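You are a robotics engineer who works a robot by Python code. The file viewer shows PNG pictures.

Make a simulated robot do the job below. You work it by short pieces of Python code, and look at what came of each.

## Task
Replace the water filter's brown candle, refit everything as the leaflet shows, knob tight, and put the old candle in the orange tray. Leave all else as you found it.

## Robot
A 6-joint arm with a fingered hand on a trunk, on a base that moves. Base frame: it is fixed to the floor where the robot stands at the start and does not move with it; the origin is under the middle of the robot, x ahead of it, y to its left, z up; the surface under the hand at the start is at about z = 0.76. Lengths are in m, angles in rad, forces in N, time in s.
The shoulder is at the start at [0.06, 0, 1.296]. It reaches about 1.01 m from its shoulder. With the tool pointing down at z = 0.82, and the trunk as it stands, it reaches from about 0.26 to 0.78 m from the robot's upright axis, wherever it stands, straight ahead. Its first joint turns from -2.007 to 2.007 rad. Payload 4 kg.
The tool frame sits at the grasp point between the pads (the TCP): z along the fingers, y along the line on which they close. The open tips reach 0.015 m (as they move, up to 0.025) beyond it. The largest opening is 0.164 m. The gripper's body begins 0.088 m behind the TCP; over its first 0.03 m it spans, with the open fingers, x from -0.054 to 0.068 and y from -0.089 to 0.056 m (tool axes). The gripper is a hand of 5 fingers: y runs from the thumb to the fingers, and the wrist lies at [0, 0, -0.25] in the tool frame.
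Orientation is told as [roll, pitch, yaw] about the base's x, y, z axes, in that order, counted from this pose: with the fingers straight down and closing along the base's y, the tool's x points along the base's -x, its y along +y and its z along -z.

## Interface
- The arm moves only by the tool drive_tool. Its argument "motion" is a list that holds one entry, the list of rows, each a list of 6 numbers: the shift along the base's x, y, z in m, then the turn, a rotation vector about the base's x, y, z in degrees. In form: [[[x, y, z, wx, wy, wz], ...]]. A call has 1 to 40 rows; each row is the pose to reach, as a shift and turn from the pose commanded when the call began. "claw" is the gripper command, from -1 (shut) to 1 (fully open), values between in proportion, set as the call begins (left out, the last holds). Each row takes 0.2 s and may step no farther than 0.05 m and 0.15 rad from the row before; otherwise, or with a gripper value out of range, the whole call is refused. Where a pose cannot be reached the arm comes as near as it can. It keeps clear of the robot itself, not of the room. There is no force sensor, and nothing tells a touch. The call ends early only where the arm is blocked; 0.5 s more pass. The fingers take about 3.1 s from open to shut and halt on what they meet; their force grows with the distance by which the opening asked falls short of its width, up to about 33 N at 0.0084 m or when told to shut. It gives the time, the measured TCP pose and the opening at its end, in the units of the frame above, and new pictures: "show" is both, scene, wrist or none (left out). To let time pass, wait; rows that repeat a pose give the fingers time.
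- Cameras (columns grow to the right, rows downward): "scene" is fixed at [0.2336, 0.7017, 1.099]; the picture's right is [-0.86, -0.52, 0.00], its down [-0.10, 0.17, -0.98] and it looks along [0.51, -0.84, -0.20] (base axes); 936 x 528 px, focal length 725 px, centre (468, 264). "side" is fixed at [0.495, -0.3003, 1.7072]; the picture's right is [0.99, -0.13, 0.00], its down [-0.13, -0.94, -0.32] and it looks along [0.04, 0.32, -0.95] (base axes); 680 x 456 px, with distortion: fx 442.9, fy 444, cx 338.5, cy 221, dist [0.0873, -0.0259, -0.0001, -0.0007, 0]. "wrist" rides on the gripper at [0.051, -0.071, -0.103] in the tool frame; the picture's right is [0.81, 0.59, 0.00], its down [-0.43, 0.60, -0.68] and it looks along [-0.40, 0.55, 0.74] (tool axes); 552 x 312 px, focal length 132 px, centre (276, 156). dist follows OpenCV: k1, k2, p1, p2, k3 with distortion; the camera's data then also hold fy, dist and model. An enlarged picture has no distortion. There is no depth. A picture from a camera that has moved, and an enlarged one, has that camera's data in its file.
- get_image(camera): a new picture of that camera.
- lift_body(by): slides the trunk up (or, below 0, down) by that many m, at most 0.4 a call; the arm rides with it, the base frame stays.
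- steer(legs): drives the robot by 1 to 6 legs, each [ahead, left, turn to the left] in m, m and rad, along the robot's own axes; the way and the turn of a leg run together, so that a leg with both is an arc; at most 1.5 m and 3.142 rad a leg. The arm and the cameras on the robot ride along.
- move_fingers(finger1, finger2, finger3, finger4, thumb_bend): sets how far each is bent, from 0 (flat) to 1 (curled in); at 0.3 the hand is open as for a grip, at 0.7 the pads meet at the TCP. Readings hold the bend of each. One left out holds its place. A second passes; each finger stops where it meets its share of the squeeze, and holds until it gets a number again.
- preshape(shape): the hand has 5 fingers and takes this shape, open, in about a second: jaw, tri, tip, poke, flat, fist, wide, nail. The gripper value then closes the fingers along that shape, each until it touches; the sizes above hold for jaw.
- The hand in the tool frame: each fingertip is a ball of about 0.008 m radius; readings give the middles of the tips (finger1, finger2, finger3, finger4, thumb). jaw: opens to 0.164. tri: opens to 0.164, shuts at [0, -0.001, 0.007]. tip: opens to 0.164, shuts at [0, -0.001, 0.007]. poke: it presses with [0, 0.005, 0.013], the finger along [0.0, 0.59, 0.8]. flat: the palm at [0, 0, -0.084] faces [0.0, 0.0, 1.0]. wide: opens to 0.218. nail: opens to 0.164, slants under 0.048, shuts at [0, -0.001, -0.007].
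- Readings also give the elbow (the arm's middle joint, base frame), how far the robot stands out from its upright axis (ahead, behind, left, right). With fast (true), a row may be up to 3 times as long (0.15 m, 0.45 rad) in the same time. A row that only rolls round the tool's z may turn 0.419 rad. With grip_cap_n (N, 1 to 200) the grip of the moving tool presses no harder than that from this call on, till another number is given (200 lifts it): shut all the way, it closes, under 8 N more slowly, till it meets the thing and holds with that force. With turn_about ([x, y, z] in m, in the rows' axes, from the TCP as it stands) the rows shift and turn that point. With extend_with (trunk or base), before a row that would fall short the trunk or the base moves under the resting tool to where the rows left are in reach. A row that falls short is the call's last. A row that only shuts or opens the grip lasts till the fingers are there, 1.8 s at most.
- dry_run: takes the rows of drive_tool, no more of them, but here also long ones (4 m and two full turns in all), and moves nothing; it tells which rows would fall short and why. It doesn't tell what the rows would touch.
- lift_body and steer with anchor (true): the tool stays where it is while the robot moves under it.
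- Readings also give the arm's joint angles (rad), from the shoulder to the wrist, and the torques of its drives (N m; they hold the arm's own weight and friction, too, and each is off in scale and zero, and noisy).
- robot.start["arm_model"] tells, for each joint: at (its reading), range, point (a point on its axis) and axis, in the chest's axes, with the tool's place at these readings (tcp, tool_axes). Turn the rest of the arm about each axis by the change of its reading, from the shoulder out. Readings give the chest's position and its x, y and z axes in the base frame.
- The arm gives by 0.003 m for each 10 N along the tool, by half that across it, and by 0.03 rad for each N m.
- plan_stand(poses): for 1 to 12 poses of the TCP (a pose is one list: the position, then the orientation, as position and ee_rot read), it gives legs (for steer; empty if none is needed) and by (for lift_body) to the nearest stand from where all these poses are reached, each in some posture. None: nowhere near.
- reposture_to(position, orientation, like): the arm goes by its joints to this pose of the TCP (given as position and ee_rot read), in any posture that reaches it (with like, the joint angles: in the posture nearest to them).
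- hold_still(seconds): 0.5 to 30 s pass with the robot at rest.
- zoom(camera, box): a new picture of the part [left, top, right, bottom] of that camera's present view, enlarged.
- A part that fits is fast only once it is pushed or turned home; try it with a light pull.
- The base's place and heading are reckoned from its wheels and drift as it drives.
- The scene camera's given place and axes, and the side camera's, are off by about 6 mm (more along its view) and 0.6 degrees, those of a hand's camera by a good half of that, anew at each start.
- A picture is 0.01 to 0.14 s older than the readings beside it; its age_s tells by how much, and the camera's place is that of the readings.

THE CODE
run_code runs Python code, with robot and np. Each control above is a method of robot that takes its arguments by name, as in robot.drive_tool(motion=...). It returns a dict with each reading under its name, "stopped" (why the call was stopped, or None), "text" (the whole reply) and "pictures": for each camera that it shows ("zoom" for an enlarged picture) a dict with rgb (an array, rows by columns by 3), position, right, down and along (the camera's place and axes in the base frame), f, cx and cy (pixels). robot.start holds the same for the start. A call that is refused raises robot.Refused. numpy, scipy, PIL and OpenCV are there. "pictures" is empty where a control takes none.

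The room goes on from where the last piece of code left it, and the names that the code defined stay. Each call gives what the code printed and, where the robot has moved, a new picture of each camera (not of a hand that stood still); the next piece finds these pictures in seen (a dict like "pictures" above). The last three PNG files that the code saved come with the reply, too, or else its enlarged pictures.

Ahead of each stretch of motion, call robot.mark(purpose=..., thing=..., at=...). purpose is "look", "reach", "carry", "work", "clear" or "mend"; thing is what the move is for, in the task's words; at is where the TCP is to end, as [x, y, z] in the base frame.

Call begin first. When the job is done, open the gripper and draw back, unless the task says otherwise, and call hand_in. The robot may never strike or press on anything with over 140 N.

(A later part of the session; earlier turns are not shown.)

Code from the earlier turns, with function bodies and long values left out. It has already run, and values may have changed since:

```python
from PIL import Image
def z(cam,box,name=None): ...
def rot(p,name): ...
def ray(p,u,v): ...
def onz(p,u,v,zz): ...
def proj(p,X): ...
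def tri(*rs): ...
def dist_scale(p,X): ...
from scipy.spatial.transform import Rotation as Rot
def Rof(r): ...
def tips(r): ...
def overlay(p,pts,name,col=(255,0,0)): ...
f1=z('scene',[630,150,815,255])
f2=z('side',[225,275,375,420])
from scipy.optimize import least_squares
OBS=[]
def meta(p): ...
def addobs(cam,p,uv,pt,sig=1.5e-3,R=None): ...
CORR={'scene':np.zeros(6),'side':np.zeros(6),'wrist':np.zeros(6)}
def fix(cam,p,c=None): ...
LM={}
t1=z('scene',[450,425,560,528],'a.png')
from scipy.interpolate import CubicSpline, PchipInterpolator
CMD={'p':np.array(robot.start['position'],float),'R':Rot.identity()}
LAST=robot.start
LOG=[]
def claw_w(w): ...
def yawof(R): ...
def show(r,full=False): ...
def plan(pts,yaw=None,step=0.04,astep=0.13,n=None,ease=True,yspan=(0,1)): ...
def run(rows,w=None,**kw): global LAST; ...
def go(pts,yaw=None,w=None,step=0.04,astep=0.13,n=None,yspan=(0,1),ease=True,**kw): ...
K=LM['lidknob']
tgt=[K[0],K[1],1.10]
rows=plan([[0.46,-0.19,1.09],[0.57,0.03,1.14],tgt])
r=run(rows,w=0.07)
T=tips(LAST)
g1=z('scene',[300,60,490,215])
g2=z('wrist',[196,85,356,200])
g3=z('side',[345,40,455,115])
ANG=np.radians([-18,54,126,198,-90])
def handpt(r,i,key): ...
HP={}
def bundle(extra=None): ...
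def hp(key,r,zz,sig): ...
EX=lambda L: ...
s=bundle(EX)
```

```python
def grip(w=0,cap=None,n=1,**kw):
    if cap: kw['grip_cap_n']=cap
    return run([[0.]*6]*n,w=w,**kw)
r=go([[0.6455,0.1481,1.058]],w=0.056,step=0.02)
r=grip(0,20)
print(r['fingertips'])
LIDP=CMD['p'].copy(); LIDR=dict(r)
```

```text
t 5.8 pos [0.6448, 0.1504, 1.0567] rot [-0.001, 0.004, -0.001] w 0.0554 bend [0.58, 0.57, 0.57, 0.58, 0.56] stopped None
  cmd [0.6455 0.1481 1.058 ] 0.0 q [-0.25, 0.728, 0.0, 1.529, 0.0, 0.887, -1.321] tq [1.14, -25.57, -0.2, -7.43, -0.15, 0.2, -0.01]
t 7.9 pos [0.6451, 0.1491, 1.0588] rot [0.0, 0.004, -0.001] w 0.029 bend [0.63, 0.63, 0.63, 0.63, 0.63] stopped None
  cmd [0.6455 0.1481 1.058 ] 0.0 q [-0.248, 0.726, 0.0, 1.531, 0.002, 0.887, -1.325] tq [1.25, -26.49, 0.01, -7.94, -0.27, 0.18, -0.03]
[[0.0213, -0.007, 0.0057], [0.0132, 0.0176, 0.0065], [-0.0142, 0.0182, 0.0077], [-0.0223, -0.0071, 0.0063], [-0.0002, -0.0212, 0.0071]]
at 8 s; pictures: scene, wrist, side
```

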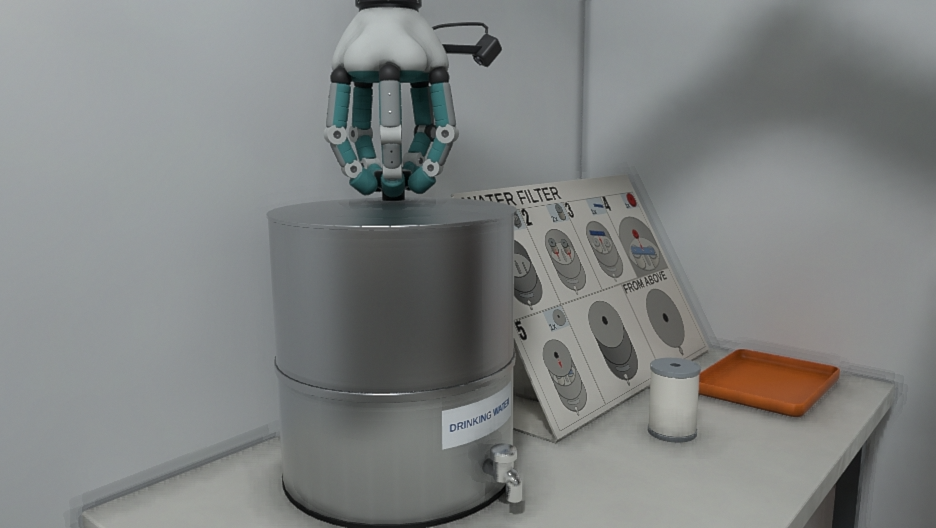

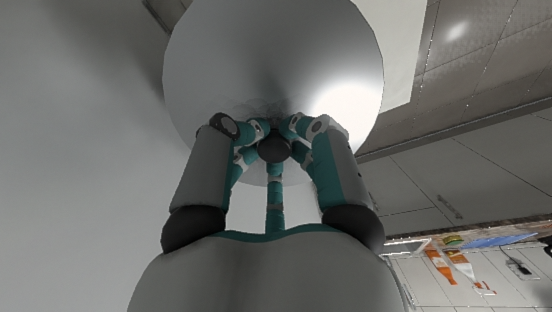

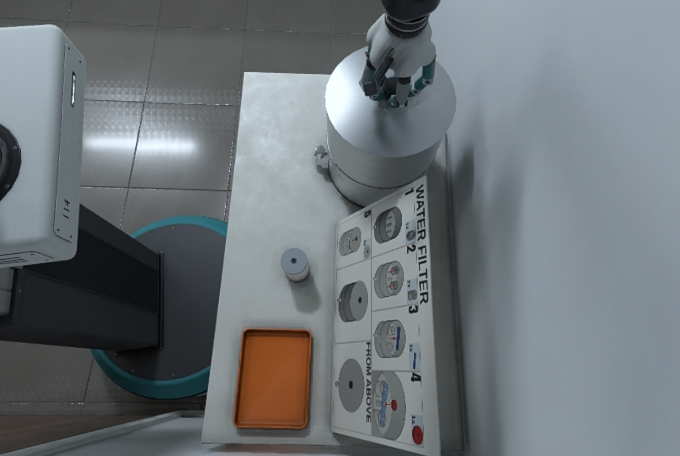

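```python
h0=z('scene',[255,140,525,260],'a.png')
robot.mark(purpose='carry',thing='filter lid',at=[0.455,0.32,0.81])
r=go([CMD['p']+[0,0,0.05]],step=0.015)
h1=z('scene',[255,100,525,260],'b.png')
```

```text
t 9.2 pos [0.6443, 0.1495, 1.1079] rot [-0.001, 0.002, -0.001] w 0.0287 bend [0.63, 0.63, 0.63, 0.63, 0.63] stopped None
  cmd [0.6455 0.1481 1.108 ] 0.0 q [-0.248, 0.648, 0.0, 1.518, 0.0, 0.976, -1.323] tq [0.73, -26.35, -0.33, -9.22, -0.18, 0.35, -0.03]
at 9 s; pictures: scene, wrist, side, a.png, b.png
```

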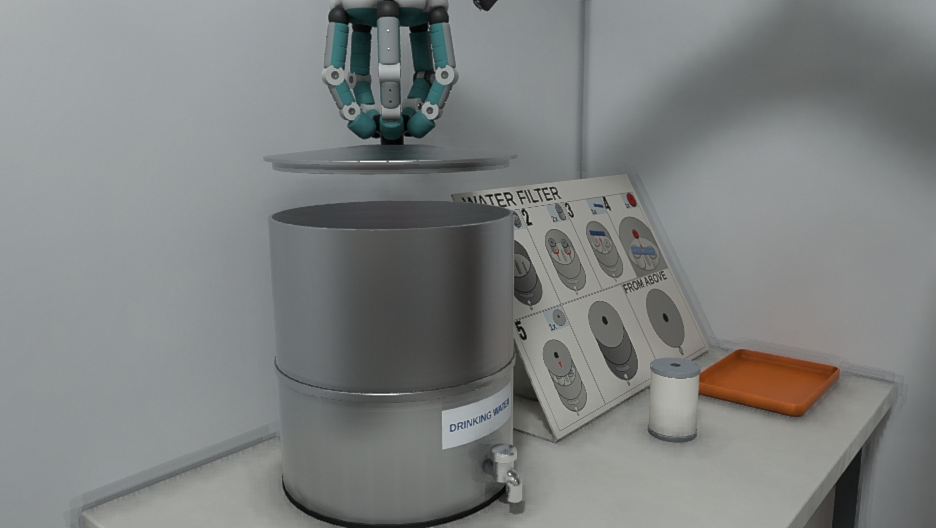

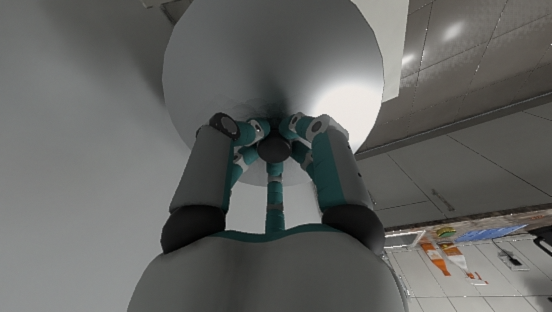

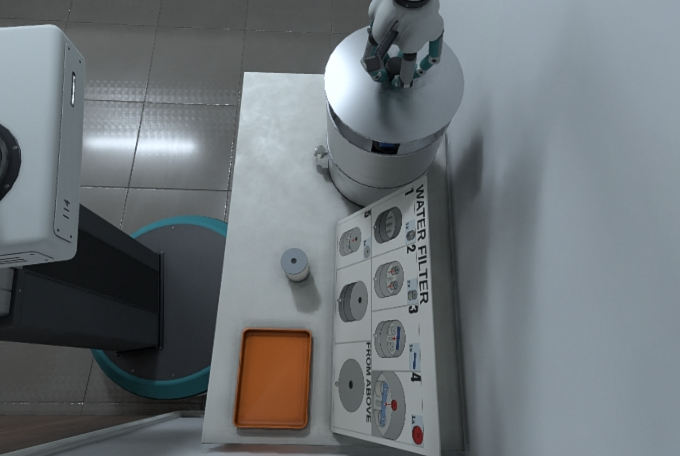

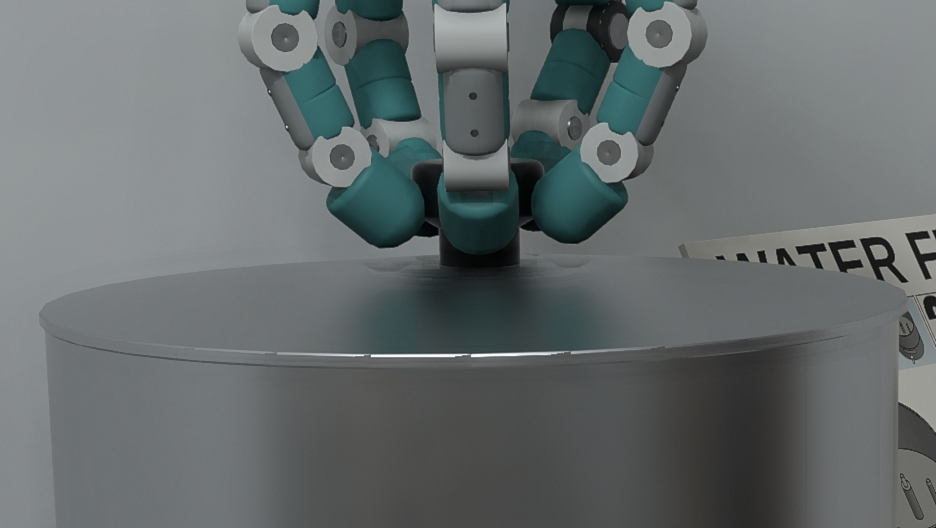

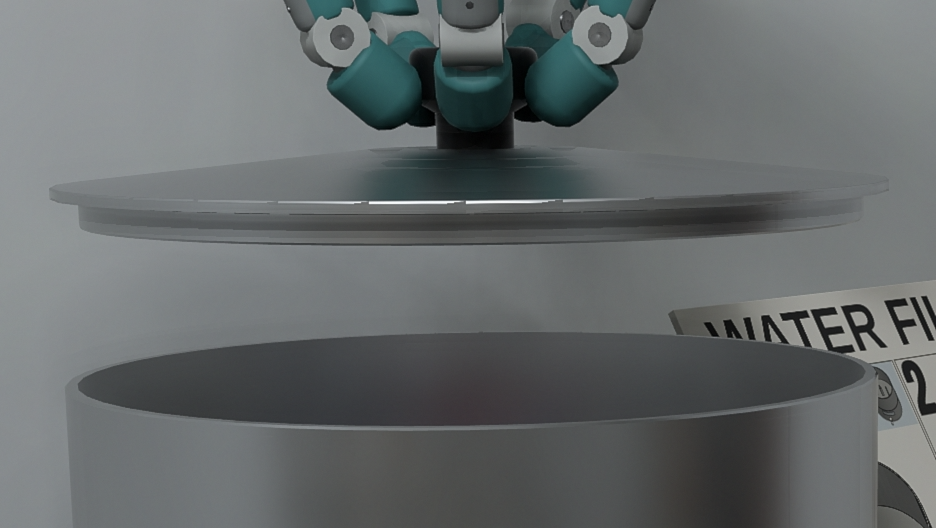

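```python
def oncyl(p,u,v,c,rad,far=False):
    o,d=ray(p,u,v); a=d[:2]@d[:2]; b=2*d[:2]@(o[:2]-c[:2]); cc=(o[:2]-c[:2])@(o[:2]-c[:2])-rad**2
    D=np.sqrt(max(b*b-4*a*cc,0)); return o+d*((-b+(D if far else -D))/(2*a))
c0=np.array([0.6447,0.1505]); p=fix('scene',h1)
print('skirt bottom',oncyl(p,470,244,c0,0.110),'lid edge',oncyl(p,470,212,c0,0.118),'rim near',oncyl(p,470,430,c0,0.115),'rim far',oncyl(p,470,332,c0,0.115,True))
s=dist_scale(p,np.r_[c0,1.02]); print('outer',(877-66)*s,'inner',(866-78)*s,'skirt',(863-79)*dist_scale(p,np.r_[c0,1.065]),'lid',(888-50)*dist_scale(p,np.r_[c0,1.07]))
sd=fix('side',seen['side'])
for uv in [(244,72),(201,443),(330,73)]: print('table',onz(sd,*uv,0.76))
for uv in [(236,428),(310,430),(313,331),(241,329)]: print('tray',onz(sd,*uv,0.775))
print('spout',onz(fix('scene',t1),515,380,0.785))
print(onz(fix('scene',seen['scene']),81,510,0.76))
rows=plan([[0.54,0.25,1.11],[0.458,0.32,1.04],[0.455,0.32,0.83]]); print(len(rows),robot.dry_run(motion=[rows])['text'])
Q=np.array(rows)[:,:3]+CMD['p']; print(np.c_[Q,np.linalg.norm(Q[:,:2]-c0,axis=1)])
```

```text
skirt bottom [0.5796 0.2392 1.0644] lid edge [0.5746 0.2454 1.0723] rim near [0.5774 0.2437 1.0204] rim far [0.7161 0.0603 1.0204]
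outer 0.23244691056720546 inner 0.2258547047188137 skirt 0.22192544051314655 lid 0.23688062518336078
table [0.3493 0.4442 0.76  ]
table [ 0.2208 -0.3847  0.76  ]
table [0.564  0.4154 0.76  ]
tray [ 0.29   -0.3678  0.775 ]
tray [ 0.4279 -0.3902  0.775 ]
tray [ 0.4524 -0.2124  0.775 ]
tray [ 0.3074 -0.1889  0.775 ]
spout [0.4955 0.1852 0.785 ]
[0.8446 0.3633 0.76  ]
18 every row is in reach
fingertips at the last pose, as now bent (base frame): [[0.433, 0.314, 0.825], [0.441, 0.339, 0.824], [0.468, 0.339, 0.824], [0.476, 0.314, 0.825], [0.454, 0.299, 0.824]]
[[0.6328 0.161  1.1086 0.0158]
 [0.6176 0.1762 1.1092 0.0373]
 [0.6003 0.1932 1.1096 0.0616]
 [0.5815 0.2114 1.1099 0.0878]
 [0.5615 0.2303 1.11   0.1153]
 [0.5408 0.2493 1.11   0.1434]
 [0.5165 0.2707 1.1039 0.1757]
 [0.4896 0.2939 1.0869 0.2112]
 [0.4675 0.3125 1.0637 0.2401]
 [0.458  0.32   1.0398 0.2522]
 [0.4571 0.32   1.0157 0.2528]
 [0.4564 0.32   0.9891 0.2534]
 [0.4559 0.32   0.9608 0.2538]
 [0.4555 0.32   0.9318 0.254 ]
 [0.4552 0.32   0.9032 0.2542]
 [0.4551 0.32   0.8759 0.2543]
 [0.455  0.32   0.8512 0.2544]
 [0.455  0.32   0.83   0.2544]]
at 9 s; pictures: scene, wrist, side
```

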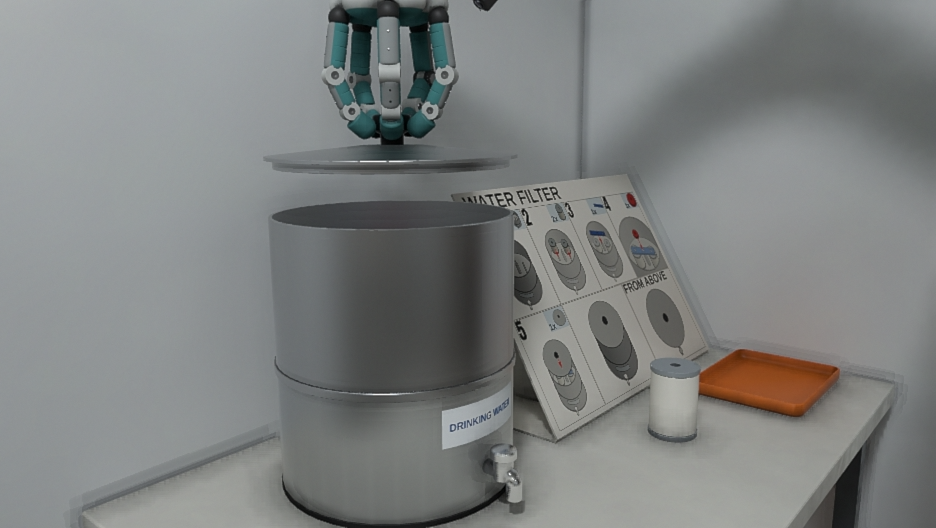

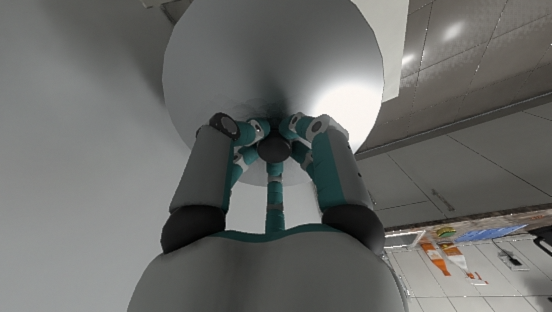

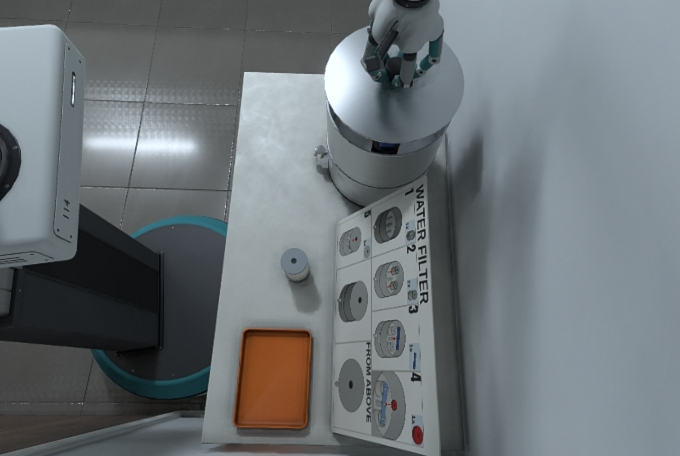

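```python
rows=plan([[0.54,0.25,1.115],[0.457,0.319,1.08],[0.452,0.322,0.98],[0.452,0.322,0.815]])
Q=np.array(rows)[:,:3]+CMD['p']; print(np.c_[Q,np.linalg.norm(Q[:,:2]-c0,axis=1)][5:12])
e=np.array(rows[-1]); rows+= [list(e+[0,0,-0.007,0,0,0]),list(e+[0,0,-0.011,0,0,0])]
robot.mark(purpose='carry',thing='filter lid',at=[0.452,0.322,0.804])
r=run(rows)
i1=z('side',[320,40,465,160],'a.png')
```

```text
[[0.5466 0.2441 1.115  0.1356]
 [0.5228 0.265  1.1134 0.1673]
 [0.4938 0.2893 1.1058 0.205 ]
 [0.4684 0.3101 1.0937 0.2378]
 [0.4568 0.3191 1.0788 0.2525]
 [0.4543 0.3207 1.0532 0.2554]
 [0.4526 0.3216 1.0177 0.2572]]
t 14.0 pos [0.4504, 0.3219, 0.8051] rot [-0.001, 0.002, -0.001] w 0.0286 bend [0.64, 0.63, 0.63, 0.63, 0.63] stopped None
  cmd [0.452 0.322 0.804] 0.0 q [-0.688, 1.091, 0.0, 1.705, 0.003, 0.344, -0.887] tq [0.95, -26.64, -0.5, -4.36, -0.14, 0.39, 0.04]
at 14 s; pictures: scene, wrist, side, a.png
```

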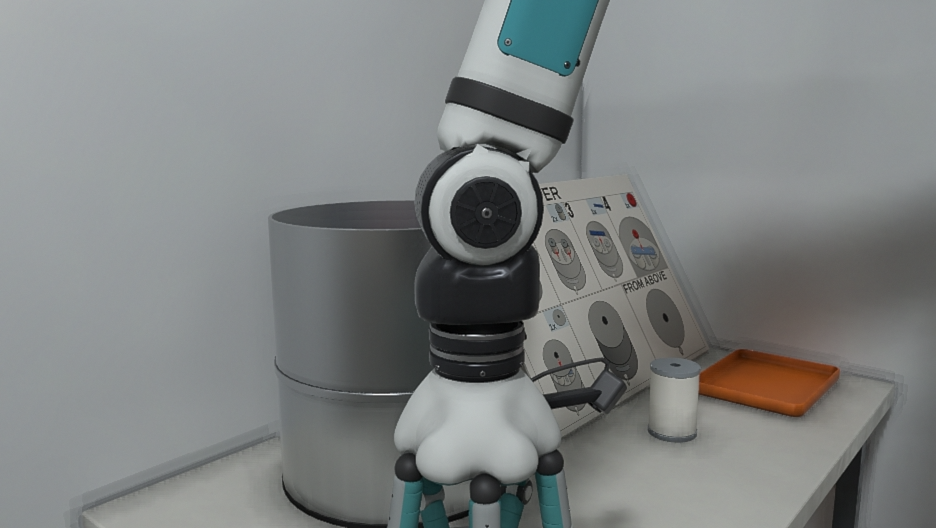

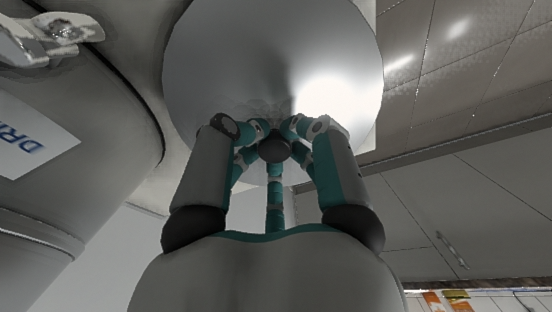

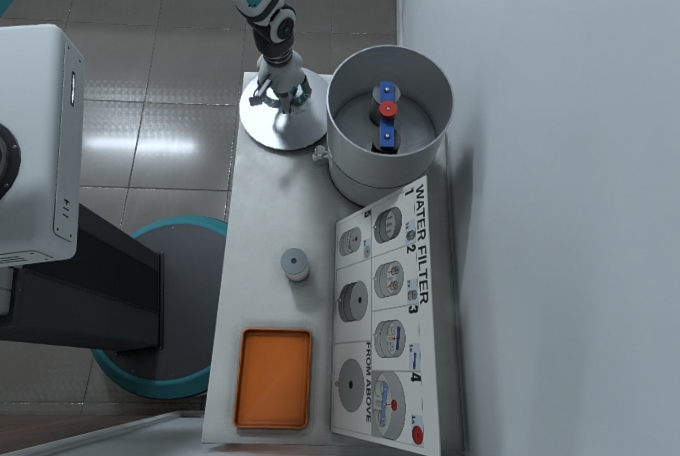

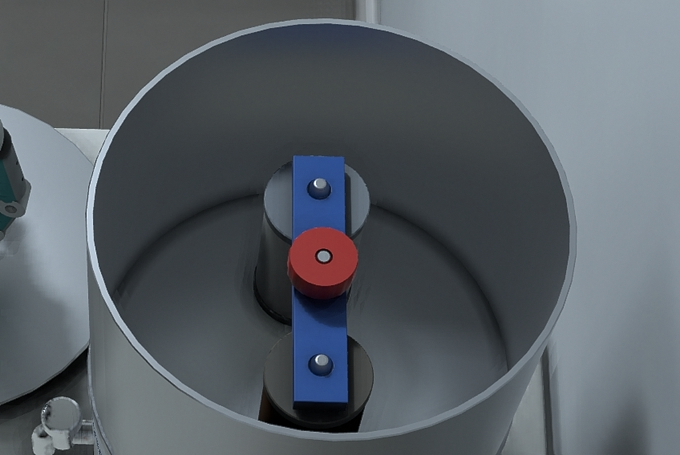

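```python
LIDT=CMD['p'].copy()
i2=z('side',[350,72,426,162]); Image.fromarray(i2['rgb']).resize((1360,910),Image.LANCZOS).save('a.png')
i3=z('side',[360,92,416,128]); Image.fromarray(i3['rgb']).resize((1360,910),Image.LANCZOS).save('b.png')
i4=z('side',[360,122,416,160]); Image.fromarray(i4['rgb']).resize((1360,910),Image.LANCZOS).save('c.png')
p=fix('side',i1)
# rim
rim=[onz(p,u,v,1.0204) for u,v in [(86,225),(577,240),(330,19),(335,440)]]; print(np.array(rim))
for zz in [0.97,0.98,0.99,1.0]:
    print(zz,onz(p,324,256.5,zz),onz(p,320,184,zz),onz(p,320.5,360,zz))
```

```text
[[0.531  0.1633 1.0204]
 [0.7573 0.1261 1.0204]
 [0.6636 0.2649 1.0204]
 [0.6281 0.038  1.0204]]
0.97 [0.6494 0.164  0.97  ] [0.6543 0.2062 0.97  ] [0.6381 0.1065 0.97  ]
0.98 [0.6473 0.1577 0.98  ] [0.6521 0.1994 0.98  ] [0.6362 0.101  0.98  ]
0.99 [0.6451 0.1514 0.99  ] [0.6499 0.1925 0.99  ] [0.6342 0.0955 0.99  ]
1.0 [0.643  0.1451 1.    ] [0.6478 0.1856 1.    ] [0.6323 0.09   1.    ]
at 14 s; pictures: a.png, b.png, c.png
```

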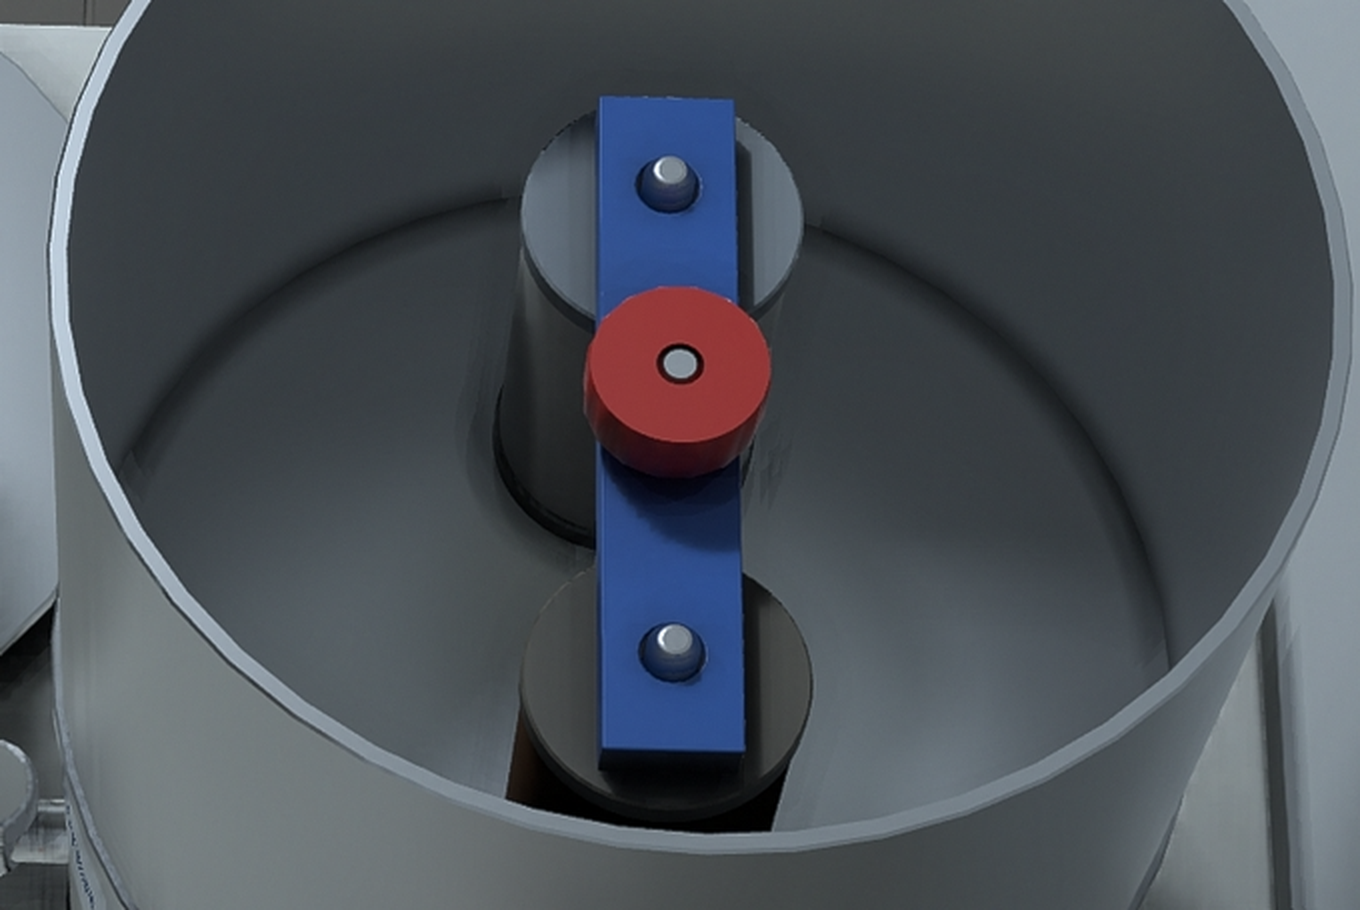

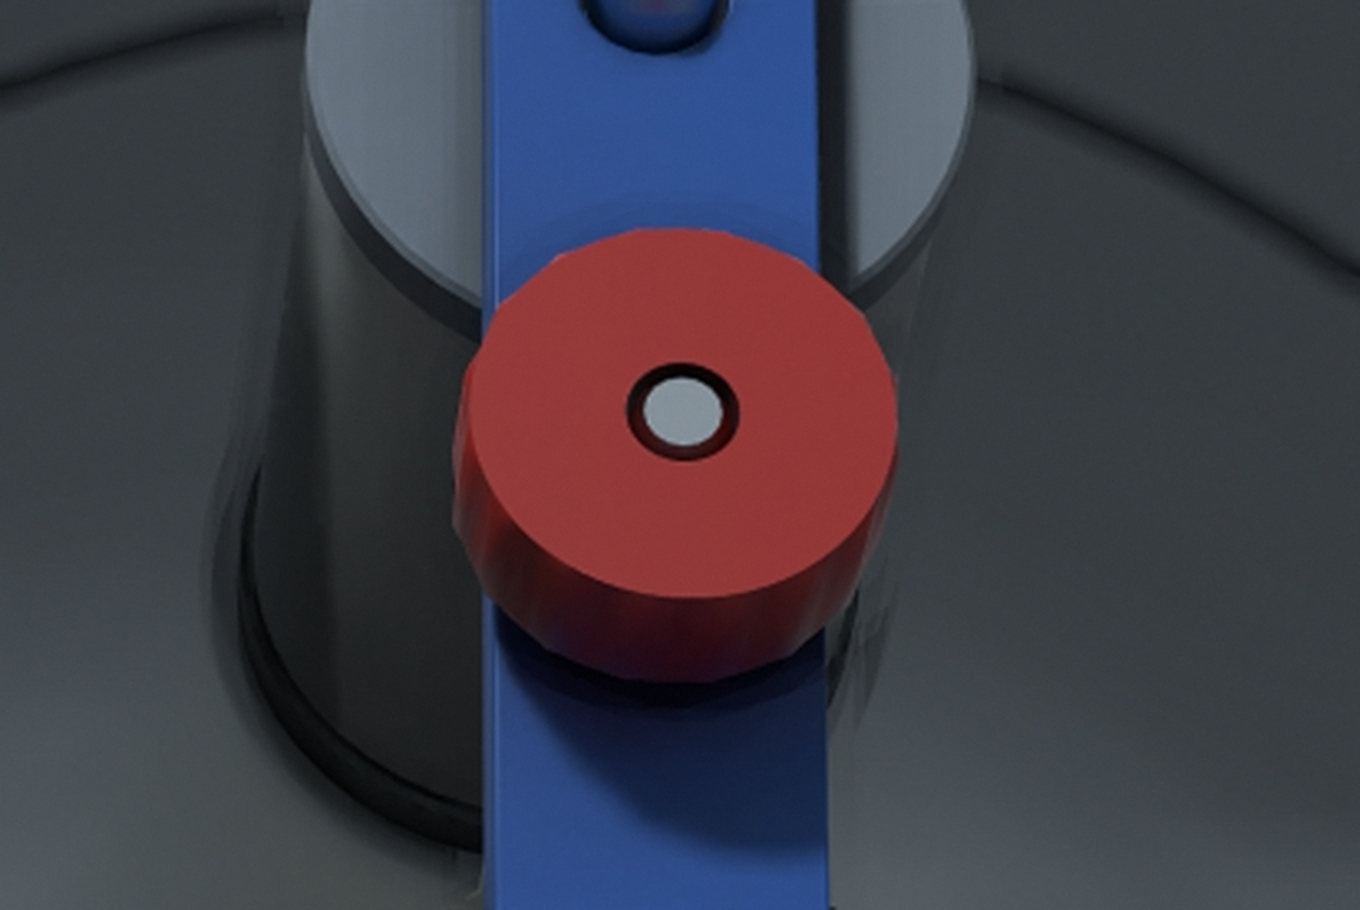

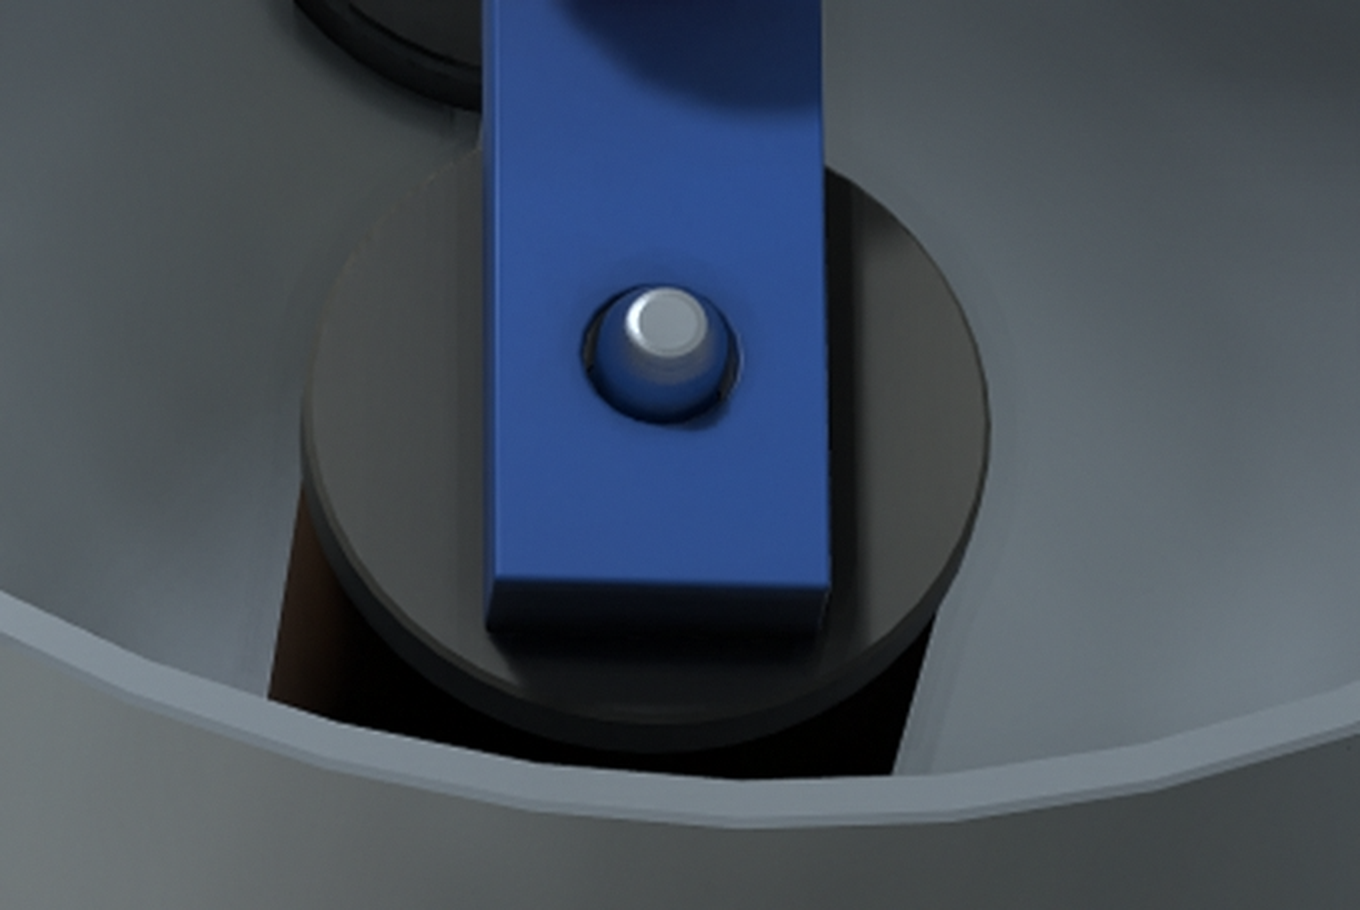

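```python
p=fix('side',i3)
def zaxis(p,u,v,c):
    o,d=ray(p,u,v); t=((c[:2]-o[:2])@d[:2])/(d[:2]@d[:2]); return o+d*t
X=zaxis(p,683/2,412/2,c0); print('knob top',X); zt=X[2]
a_,b_=onz(p,471/2,412/2,zt),onz(p,896/2,412/2,zt); print('dia',np.linalg.norm(a_-b_),'hole',np.linalg.norm(onz(p,626/2,412/2,zt)-onz(p,740/2,412/2,zt)),'stud tip',np.linalg.norm(onz(p,644/2,412/2,zt)-onz(p,722/2,412/2,zt)))
E=onz(p,683/2,597/2,zt); print('near edge',E,'bottom',zaxis(p,672/2,683/2,E))
p2=fix('side',i2)
for zz in [0.972,0.976,0.98]:
    cs=np.array([onz(p2,u/2,v/2,zz) for u,v in [(600,97),(734,100),(745,750),(602,747)]]); print(zz,cs.mean(0),np.linalg.norm(cs-np.roll(cs,1,0),axis=1))
    print('  holes',onz(p2,669/2,185/2,zz),onz(p2,673/2,654/2,zz))
p4=fix('side',i4)
E=onz(p4,497/2,576/2,0.976); print('bar bottom',zaxis(p4,487/2,628/2,E))
print('hole',np.linalg.norm(onz(p4,582/2,355/2,.976)-onz(p4,743/2,355/2,.976)),'pin',np.linalg.norm(onz(p4,596/2,355/2,.976)-onz(p4,730/2,355/2,.976)),'pin tip',np.linalg.norm(onz(p4,626/2,322/2,.976)-onz(p4,707/2,322/2,.976)))
H=onz(p4,662/2,355/2,.976); print(H,'pin top',zaxis(p4,666/2,320/2,H),'candle top',zaxis(p4,650/2,416/2,H), 'dia',np.linalg.norm(onz(p4,303/2,416/2,.968)-onz(p4,991/2,416/2,.968)))
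```

```text
knob top [0.6447 0.1505 0.9915]
dia 0.03263465691854935 hole 0.008753766698889446 stud tip 0.00598941932029149
near edge [0.642  0.1344 0.9915] bottom [0.6424 0.1342 0.9794]
0.972 [0.6452 0.1522 0.972 ] [0.1397 0.0256 0.1396 0.026 ]
  holes [0.6531 0.2019 0.972 ] [0.6375 0.1023 0.972 ]
0.976 [0.6443 0.1497 0.976 ] [0.1389 0.0255 0.1388 0.0258]
  holes [0.6523 0.1992 0.976 ] [0.6367 0.1001 0.976 ]
0.98 [0.6435 0.1473 0.98  ] [0.1382 0.0254 0.1381 0.0257]
  holes [0.6514 0.1964 0.98  ] [0.6359 0.098  0.98  ]
bar bottom [0.6209 0.083  0.9676]
hole 0.012465746616585663 pin 0.010375217795574572 pin tip 0.0062786685372947905
[0.6367 0.1003 0.976 ] pin top [0.6364 0.1004 0.9813] candle top [0.6367 0.1003 0.9665] dia 0.05373910432987802
at 14 s; pictures: none, as the robot has not moved
```

```python
robot.mark(purpose='clear',thing='filter lid',at=[0.452,0.322,0.84])
r=grip(0.052)
robot.mark(purpose='reach',thing='red knob',at=[0.6455,0.1485,0.996])
rows=plan([[0.452,0.322,0.88],[0.47,0.305,1.04],[0.55,0.233,1.09],[0.635,0.157,1.07],[0.6455,0.1485,1.02]],yaw=-4.1,astep=0.148,yspan=(0.03,0.99),ease=False,step=0.04)
Q=np.array(rows)[:,:3]+CMD['p']; print(np.c_[Q,np.linalg.norm(Q[:,:2]-c0,axis=1),np.array(rows)[:,5]][::2])
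print(len(rows),robot.dry_run(motion=[rows])['text'])
```

```text
t 15.6 pos [0.4497, 0.3215, 0.8057] rot [-0.001, 0.002, -0.001] w 0.0529 bend [0.57, 0.57, 0.57, 0.57, 0.57] stopped None
  cmd [0.452 0.322 0.804] 0.0 q [-0.689, 1.089, 0.0, 1.709, 0.003, 0.342, -0.887] tq [0.81, -24.74, -0.35, -3.9, -0.14, 0.28, -0.02]
[[   0.452     0.322     0.8221    0.258    -1.0969]
 [   0.452     0.322     0.8583    0.258   -17.9728]
 [   0.4522    0.3218    0.8948    0.2577  -34.8488]
 [   0.454     0.3201    0.9345    0.2552  -51.7247]
 [   0.4577    0.3166    0.9746    0.2501  -68.6006]
 [   0.4629    0.3117    1.0106    0.243   -85.4765]
 [   0.4694    0.3055    1.0383    0.234  -102.3524]
 [   0.484     0.2923    1.0595    0.2143 -119.2283]
 [   0.5106    0.2684    1.0782    0.1786 -136.1042]
 [   0.5402    0.2418    1.089     0.1388 -152.9801]
 [   0.568     0.2168    1.0891    0.1014 -169.8561]
 [   0.5994    0.1885    1.0844    0.0591 -186.732 ]
 [   0.6259    0.1648    1.0761    0.0236 -203.6079]
 [   0.6394    0.1533    1.0606    0.006  -220.4838]
 [   0.6455    0.1485    1.02      0.0022 -234.9127]]
29 every row is in reach
fingertips at the last pose, as now bent (base frame): [[0.671, 0.128, 1.015], [0.633, 0.117, 1.014], [0.61, 0.149, 1.015], [0.634, 0.182, 1.015], [0.672, 0.169, 1.015]]
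at 16 s; pictures: scene, wrist, side
```

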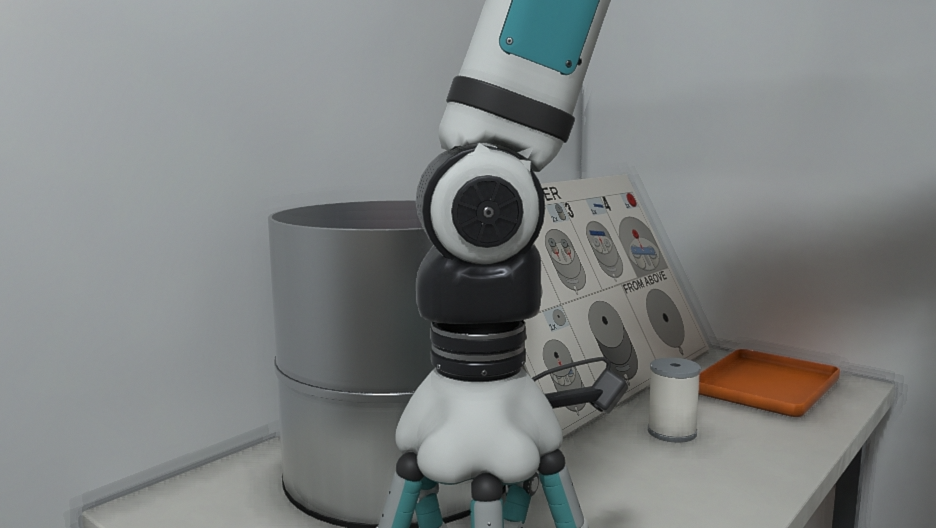

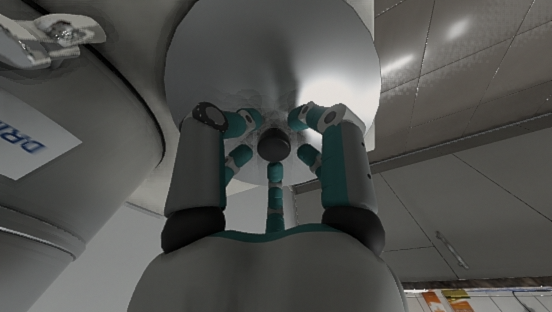

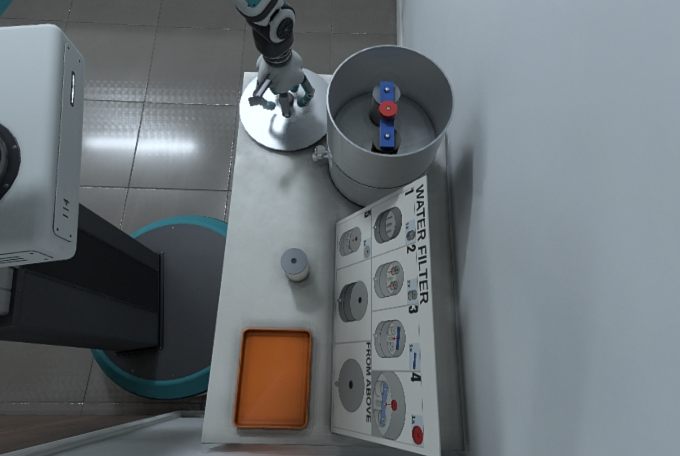

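```python
wl=z('wrist',[216,100,336,190]); LIDW=wl; LIDTR=dict(LAST)
r=run(rows)
def wz(box=[196,85,356,200],name='a.png',scale=2):
    p=z('wrist',box); im=Image.fromarray(p['rgb']); im.resize((im.width*scale,im.height*scale),Image.LANCZOS).save(name); return p
w1=wz([186,60,366,230],'a.png'); w2=wz([230,108,322,160],'b.png'); R1=dict(r)
print(proj(fix('wrist',w2),[0.6447,0.1505,0.9915])*2)
```

```text
t 21.9 pos [0.6445, 0.1481, 1.0205] rot [0.004, -0.004, 2.179] w 0.0529 bend [0.57, 0.57, 0.57, 0.57, 0.57] stopped None
  cmd [0.6455 0.1485 1.02  ] -4.1 q [-0.246, 0.787, 0.0, 1.527, 0.002, 0.831, 2.777] tq [0.6, -25.91, -0.4, -7.38, -0.24, 0.13, -0.07]
[[494.6297 305.5729]]
at 22 s; pictures: scene, wrist, side, a.png, b.png
```

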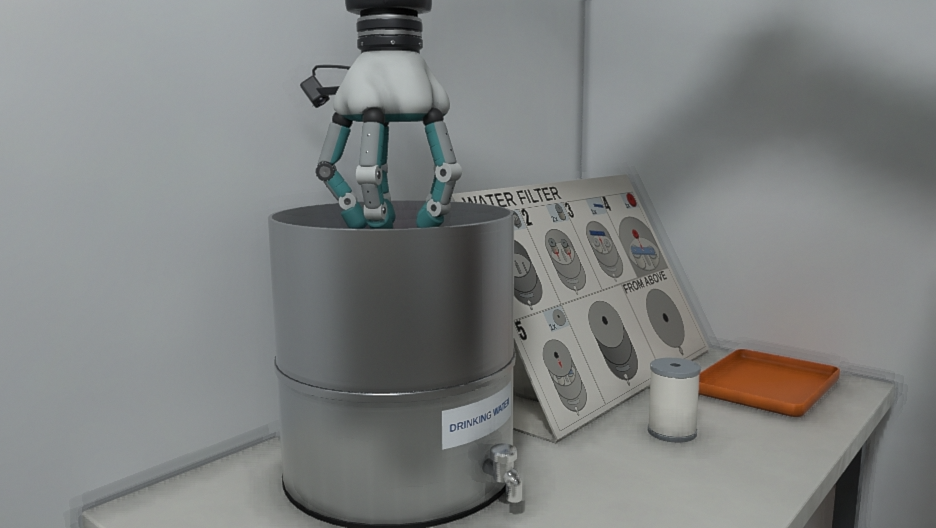

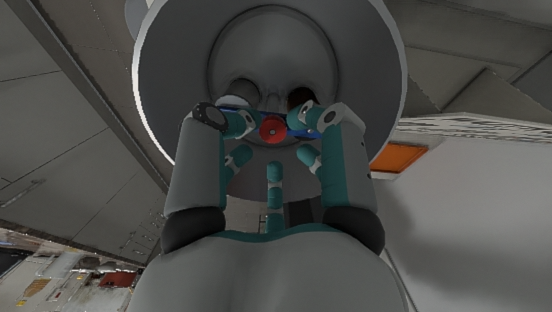

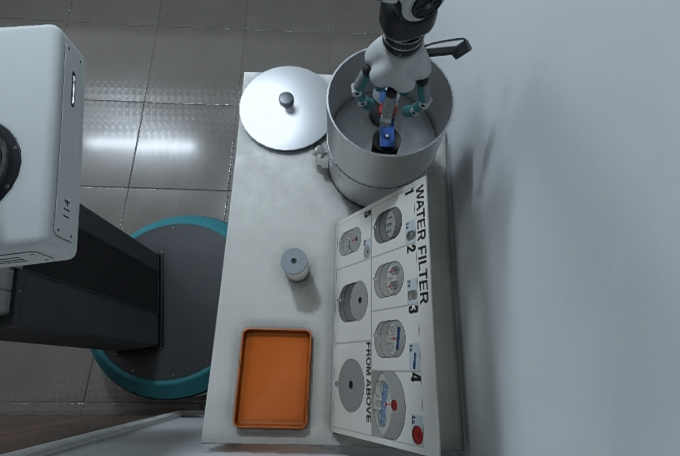

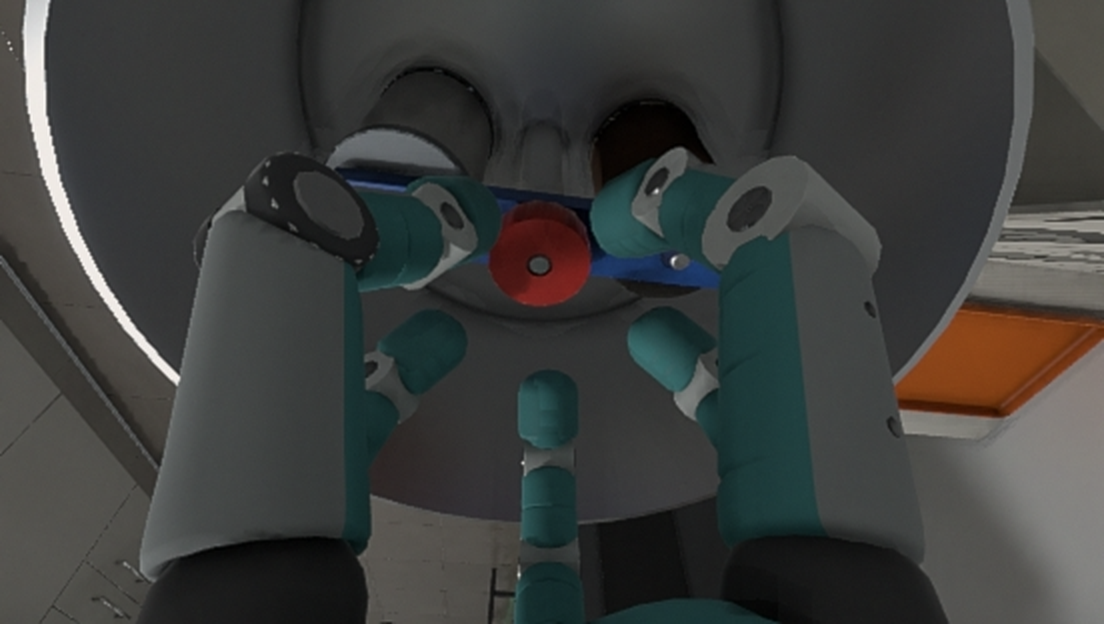

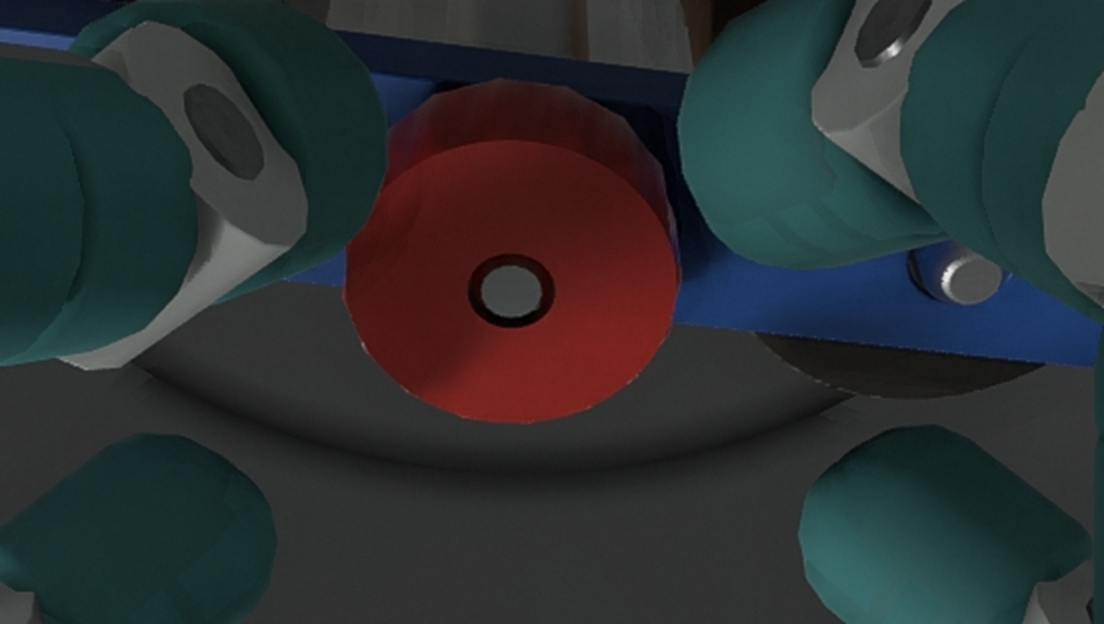

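```python
addobs('side',i3,(683/2,412/2),'stud',4e-4); addobs('wrist',w2,(511.5/2,291/2),'stud',4e-3)
addobs('side',i4,(666/2,320/2),'pinB',4e-4); addobs('wrist',w2,(972/2,279/2),'pinB',4e-3)
EX=lambda L:[(L['tabFR'][2]-0.76)/0.004,*((L['stud'][:2]-L['lidknob'][:2])/0.001)]
s=bundle(EX); print(s.fun.round(1)[-14:]); print(CORR); print(LM); print(HP)
pw=fix('wrist',w2); print(onz(pw,511.5/2,291/2,LM['stud'][2]), LAST['position'])
Rh=Rof(LAST); print(Rh.T@(onz(pw,511.5/2,291/2,LM['stud'][2])-LAST['position']))
```

```text
[ 1.3 -0.9  0.9  0.1  0.2 -0.6  0.4  0.4  0.3 -0.7  0.7 -0.3  0.2 -0.4]
{'scene': array([ 0.003 , -0.0034,  0.0015,  0.0068,  0.0003,  0.0037]), 'side': array([-0.0028, -0.0017, -0.0019, -0.003 ,  0.0001, -0.0058]), 'wrist': array([ 0.0033,  0.0019, -0.0007, -0.0012, -0.0006,  0.0003])}
{'cand': array([ 0.4325, -0.0785,  0.8399]), 'leafTL': array([ 0.6801, -0.009 ,  1.0255]), 'lidknob': array([0.6454, 0.1499, 1.0605]), 'tabFR': array([ 0.219 , -0.3852,  0.7589]), 'tap': array([0.5131, 0.171 , 0.8217]), 'pinB': array([0.6378, 0.1007, 0.9788]), 'stud': array([0.6456, 0.1496, 0.9912])}
{'open': {'v': array([0.0921, 0.0045]), 'prior': array([0.092, 0.005]), 'sig': array([0.002 , 0.0015])}, 'w70': {'v': array([0.045 , 0.0071]), 'prior': array([0.0455, 0.0055]), 'sig': array([0.001 , 0.0015])}}
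[0.6459 0.1492 0.9912] [0.6445, 0.1481, 1.0205]
[ 0.     -0.0018  0.0293]
at 22 s; pictures: none, as the robot has not moved
```

```python
r=go([[0.6468,0.1498,0.9955]],step=0.012)
w3=wz([230,120,322,172],'a.png')
r=grip(0,22); print(r['fingertips'])
w4=wz([230,120,322,172],'b.png'); R4=dict(r)
s4=z('side',[355,85,420,135],'c.png')
```

```text
t 22.8 pos [0.647, 0.1509, 0.9979] rot [0.006, -0.002, 2.184] w 0.0529 bend [0.57, 0.57, 0.57, 0.57, 0.57] stopped None
  cmd [0.6468 0.1498 0.9955] -4.1 q [-0.25, 0.834, 0.0, 1.513, 0.002, 0.798, 2.779] tq [0.76, -25.81, -0.19, -7.31, -0.11, 0.15, -0.02]
t 24.3 pos [0.6471, 0.1507, 0.9978] rot [0.006, -0.002, 2.184] w 0.0291 bend [0.63, 0.63, 0.63, 0.63, 0.63] stopped None
  cmd [0.6468 0.1498 0.9955] -4.1 q [-0.25, 0.834, 0.0, 1.513, 0.002, 0.798, 2.779] tq [0.85, -25.49, -0.2, -7.08, -0.1, 0.38, -0.01]
[[0.0216, -0.0071, 0.0058], [0.0131, 0.0178, 0.0059], [-0.0131, 0.0191, 0.0058], [-0.0212, -0.0066, 0.0059], [0.0001, -0.0211, 0.0055]]
at 24 s; pictures: scene, wrist, side, a.png, b.png, c.png
```

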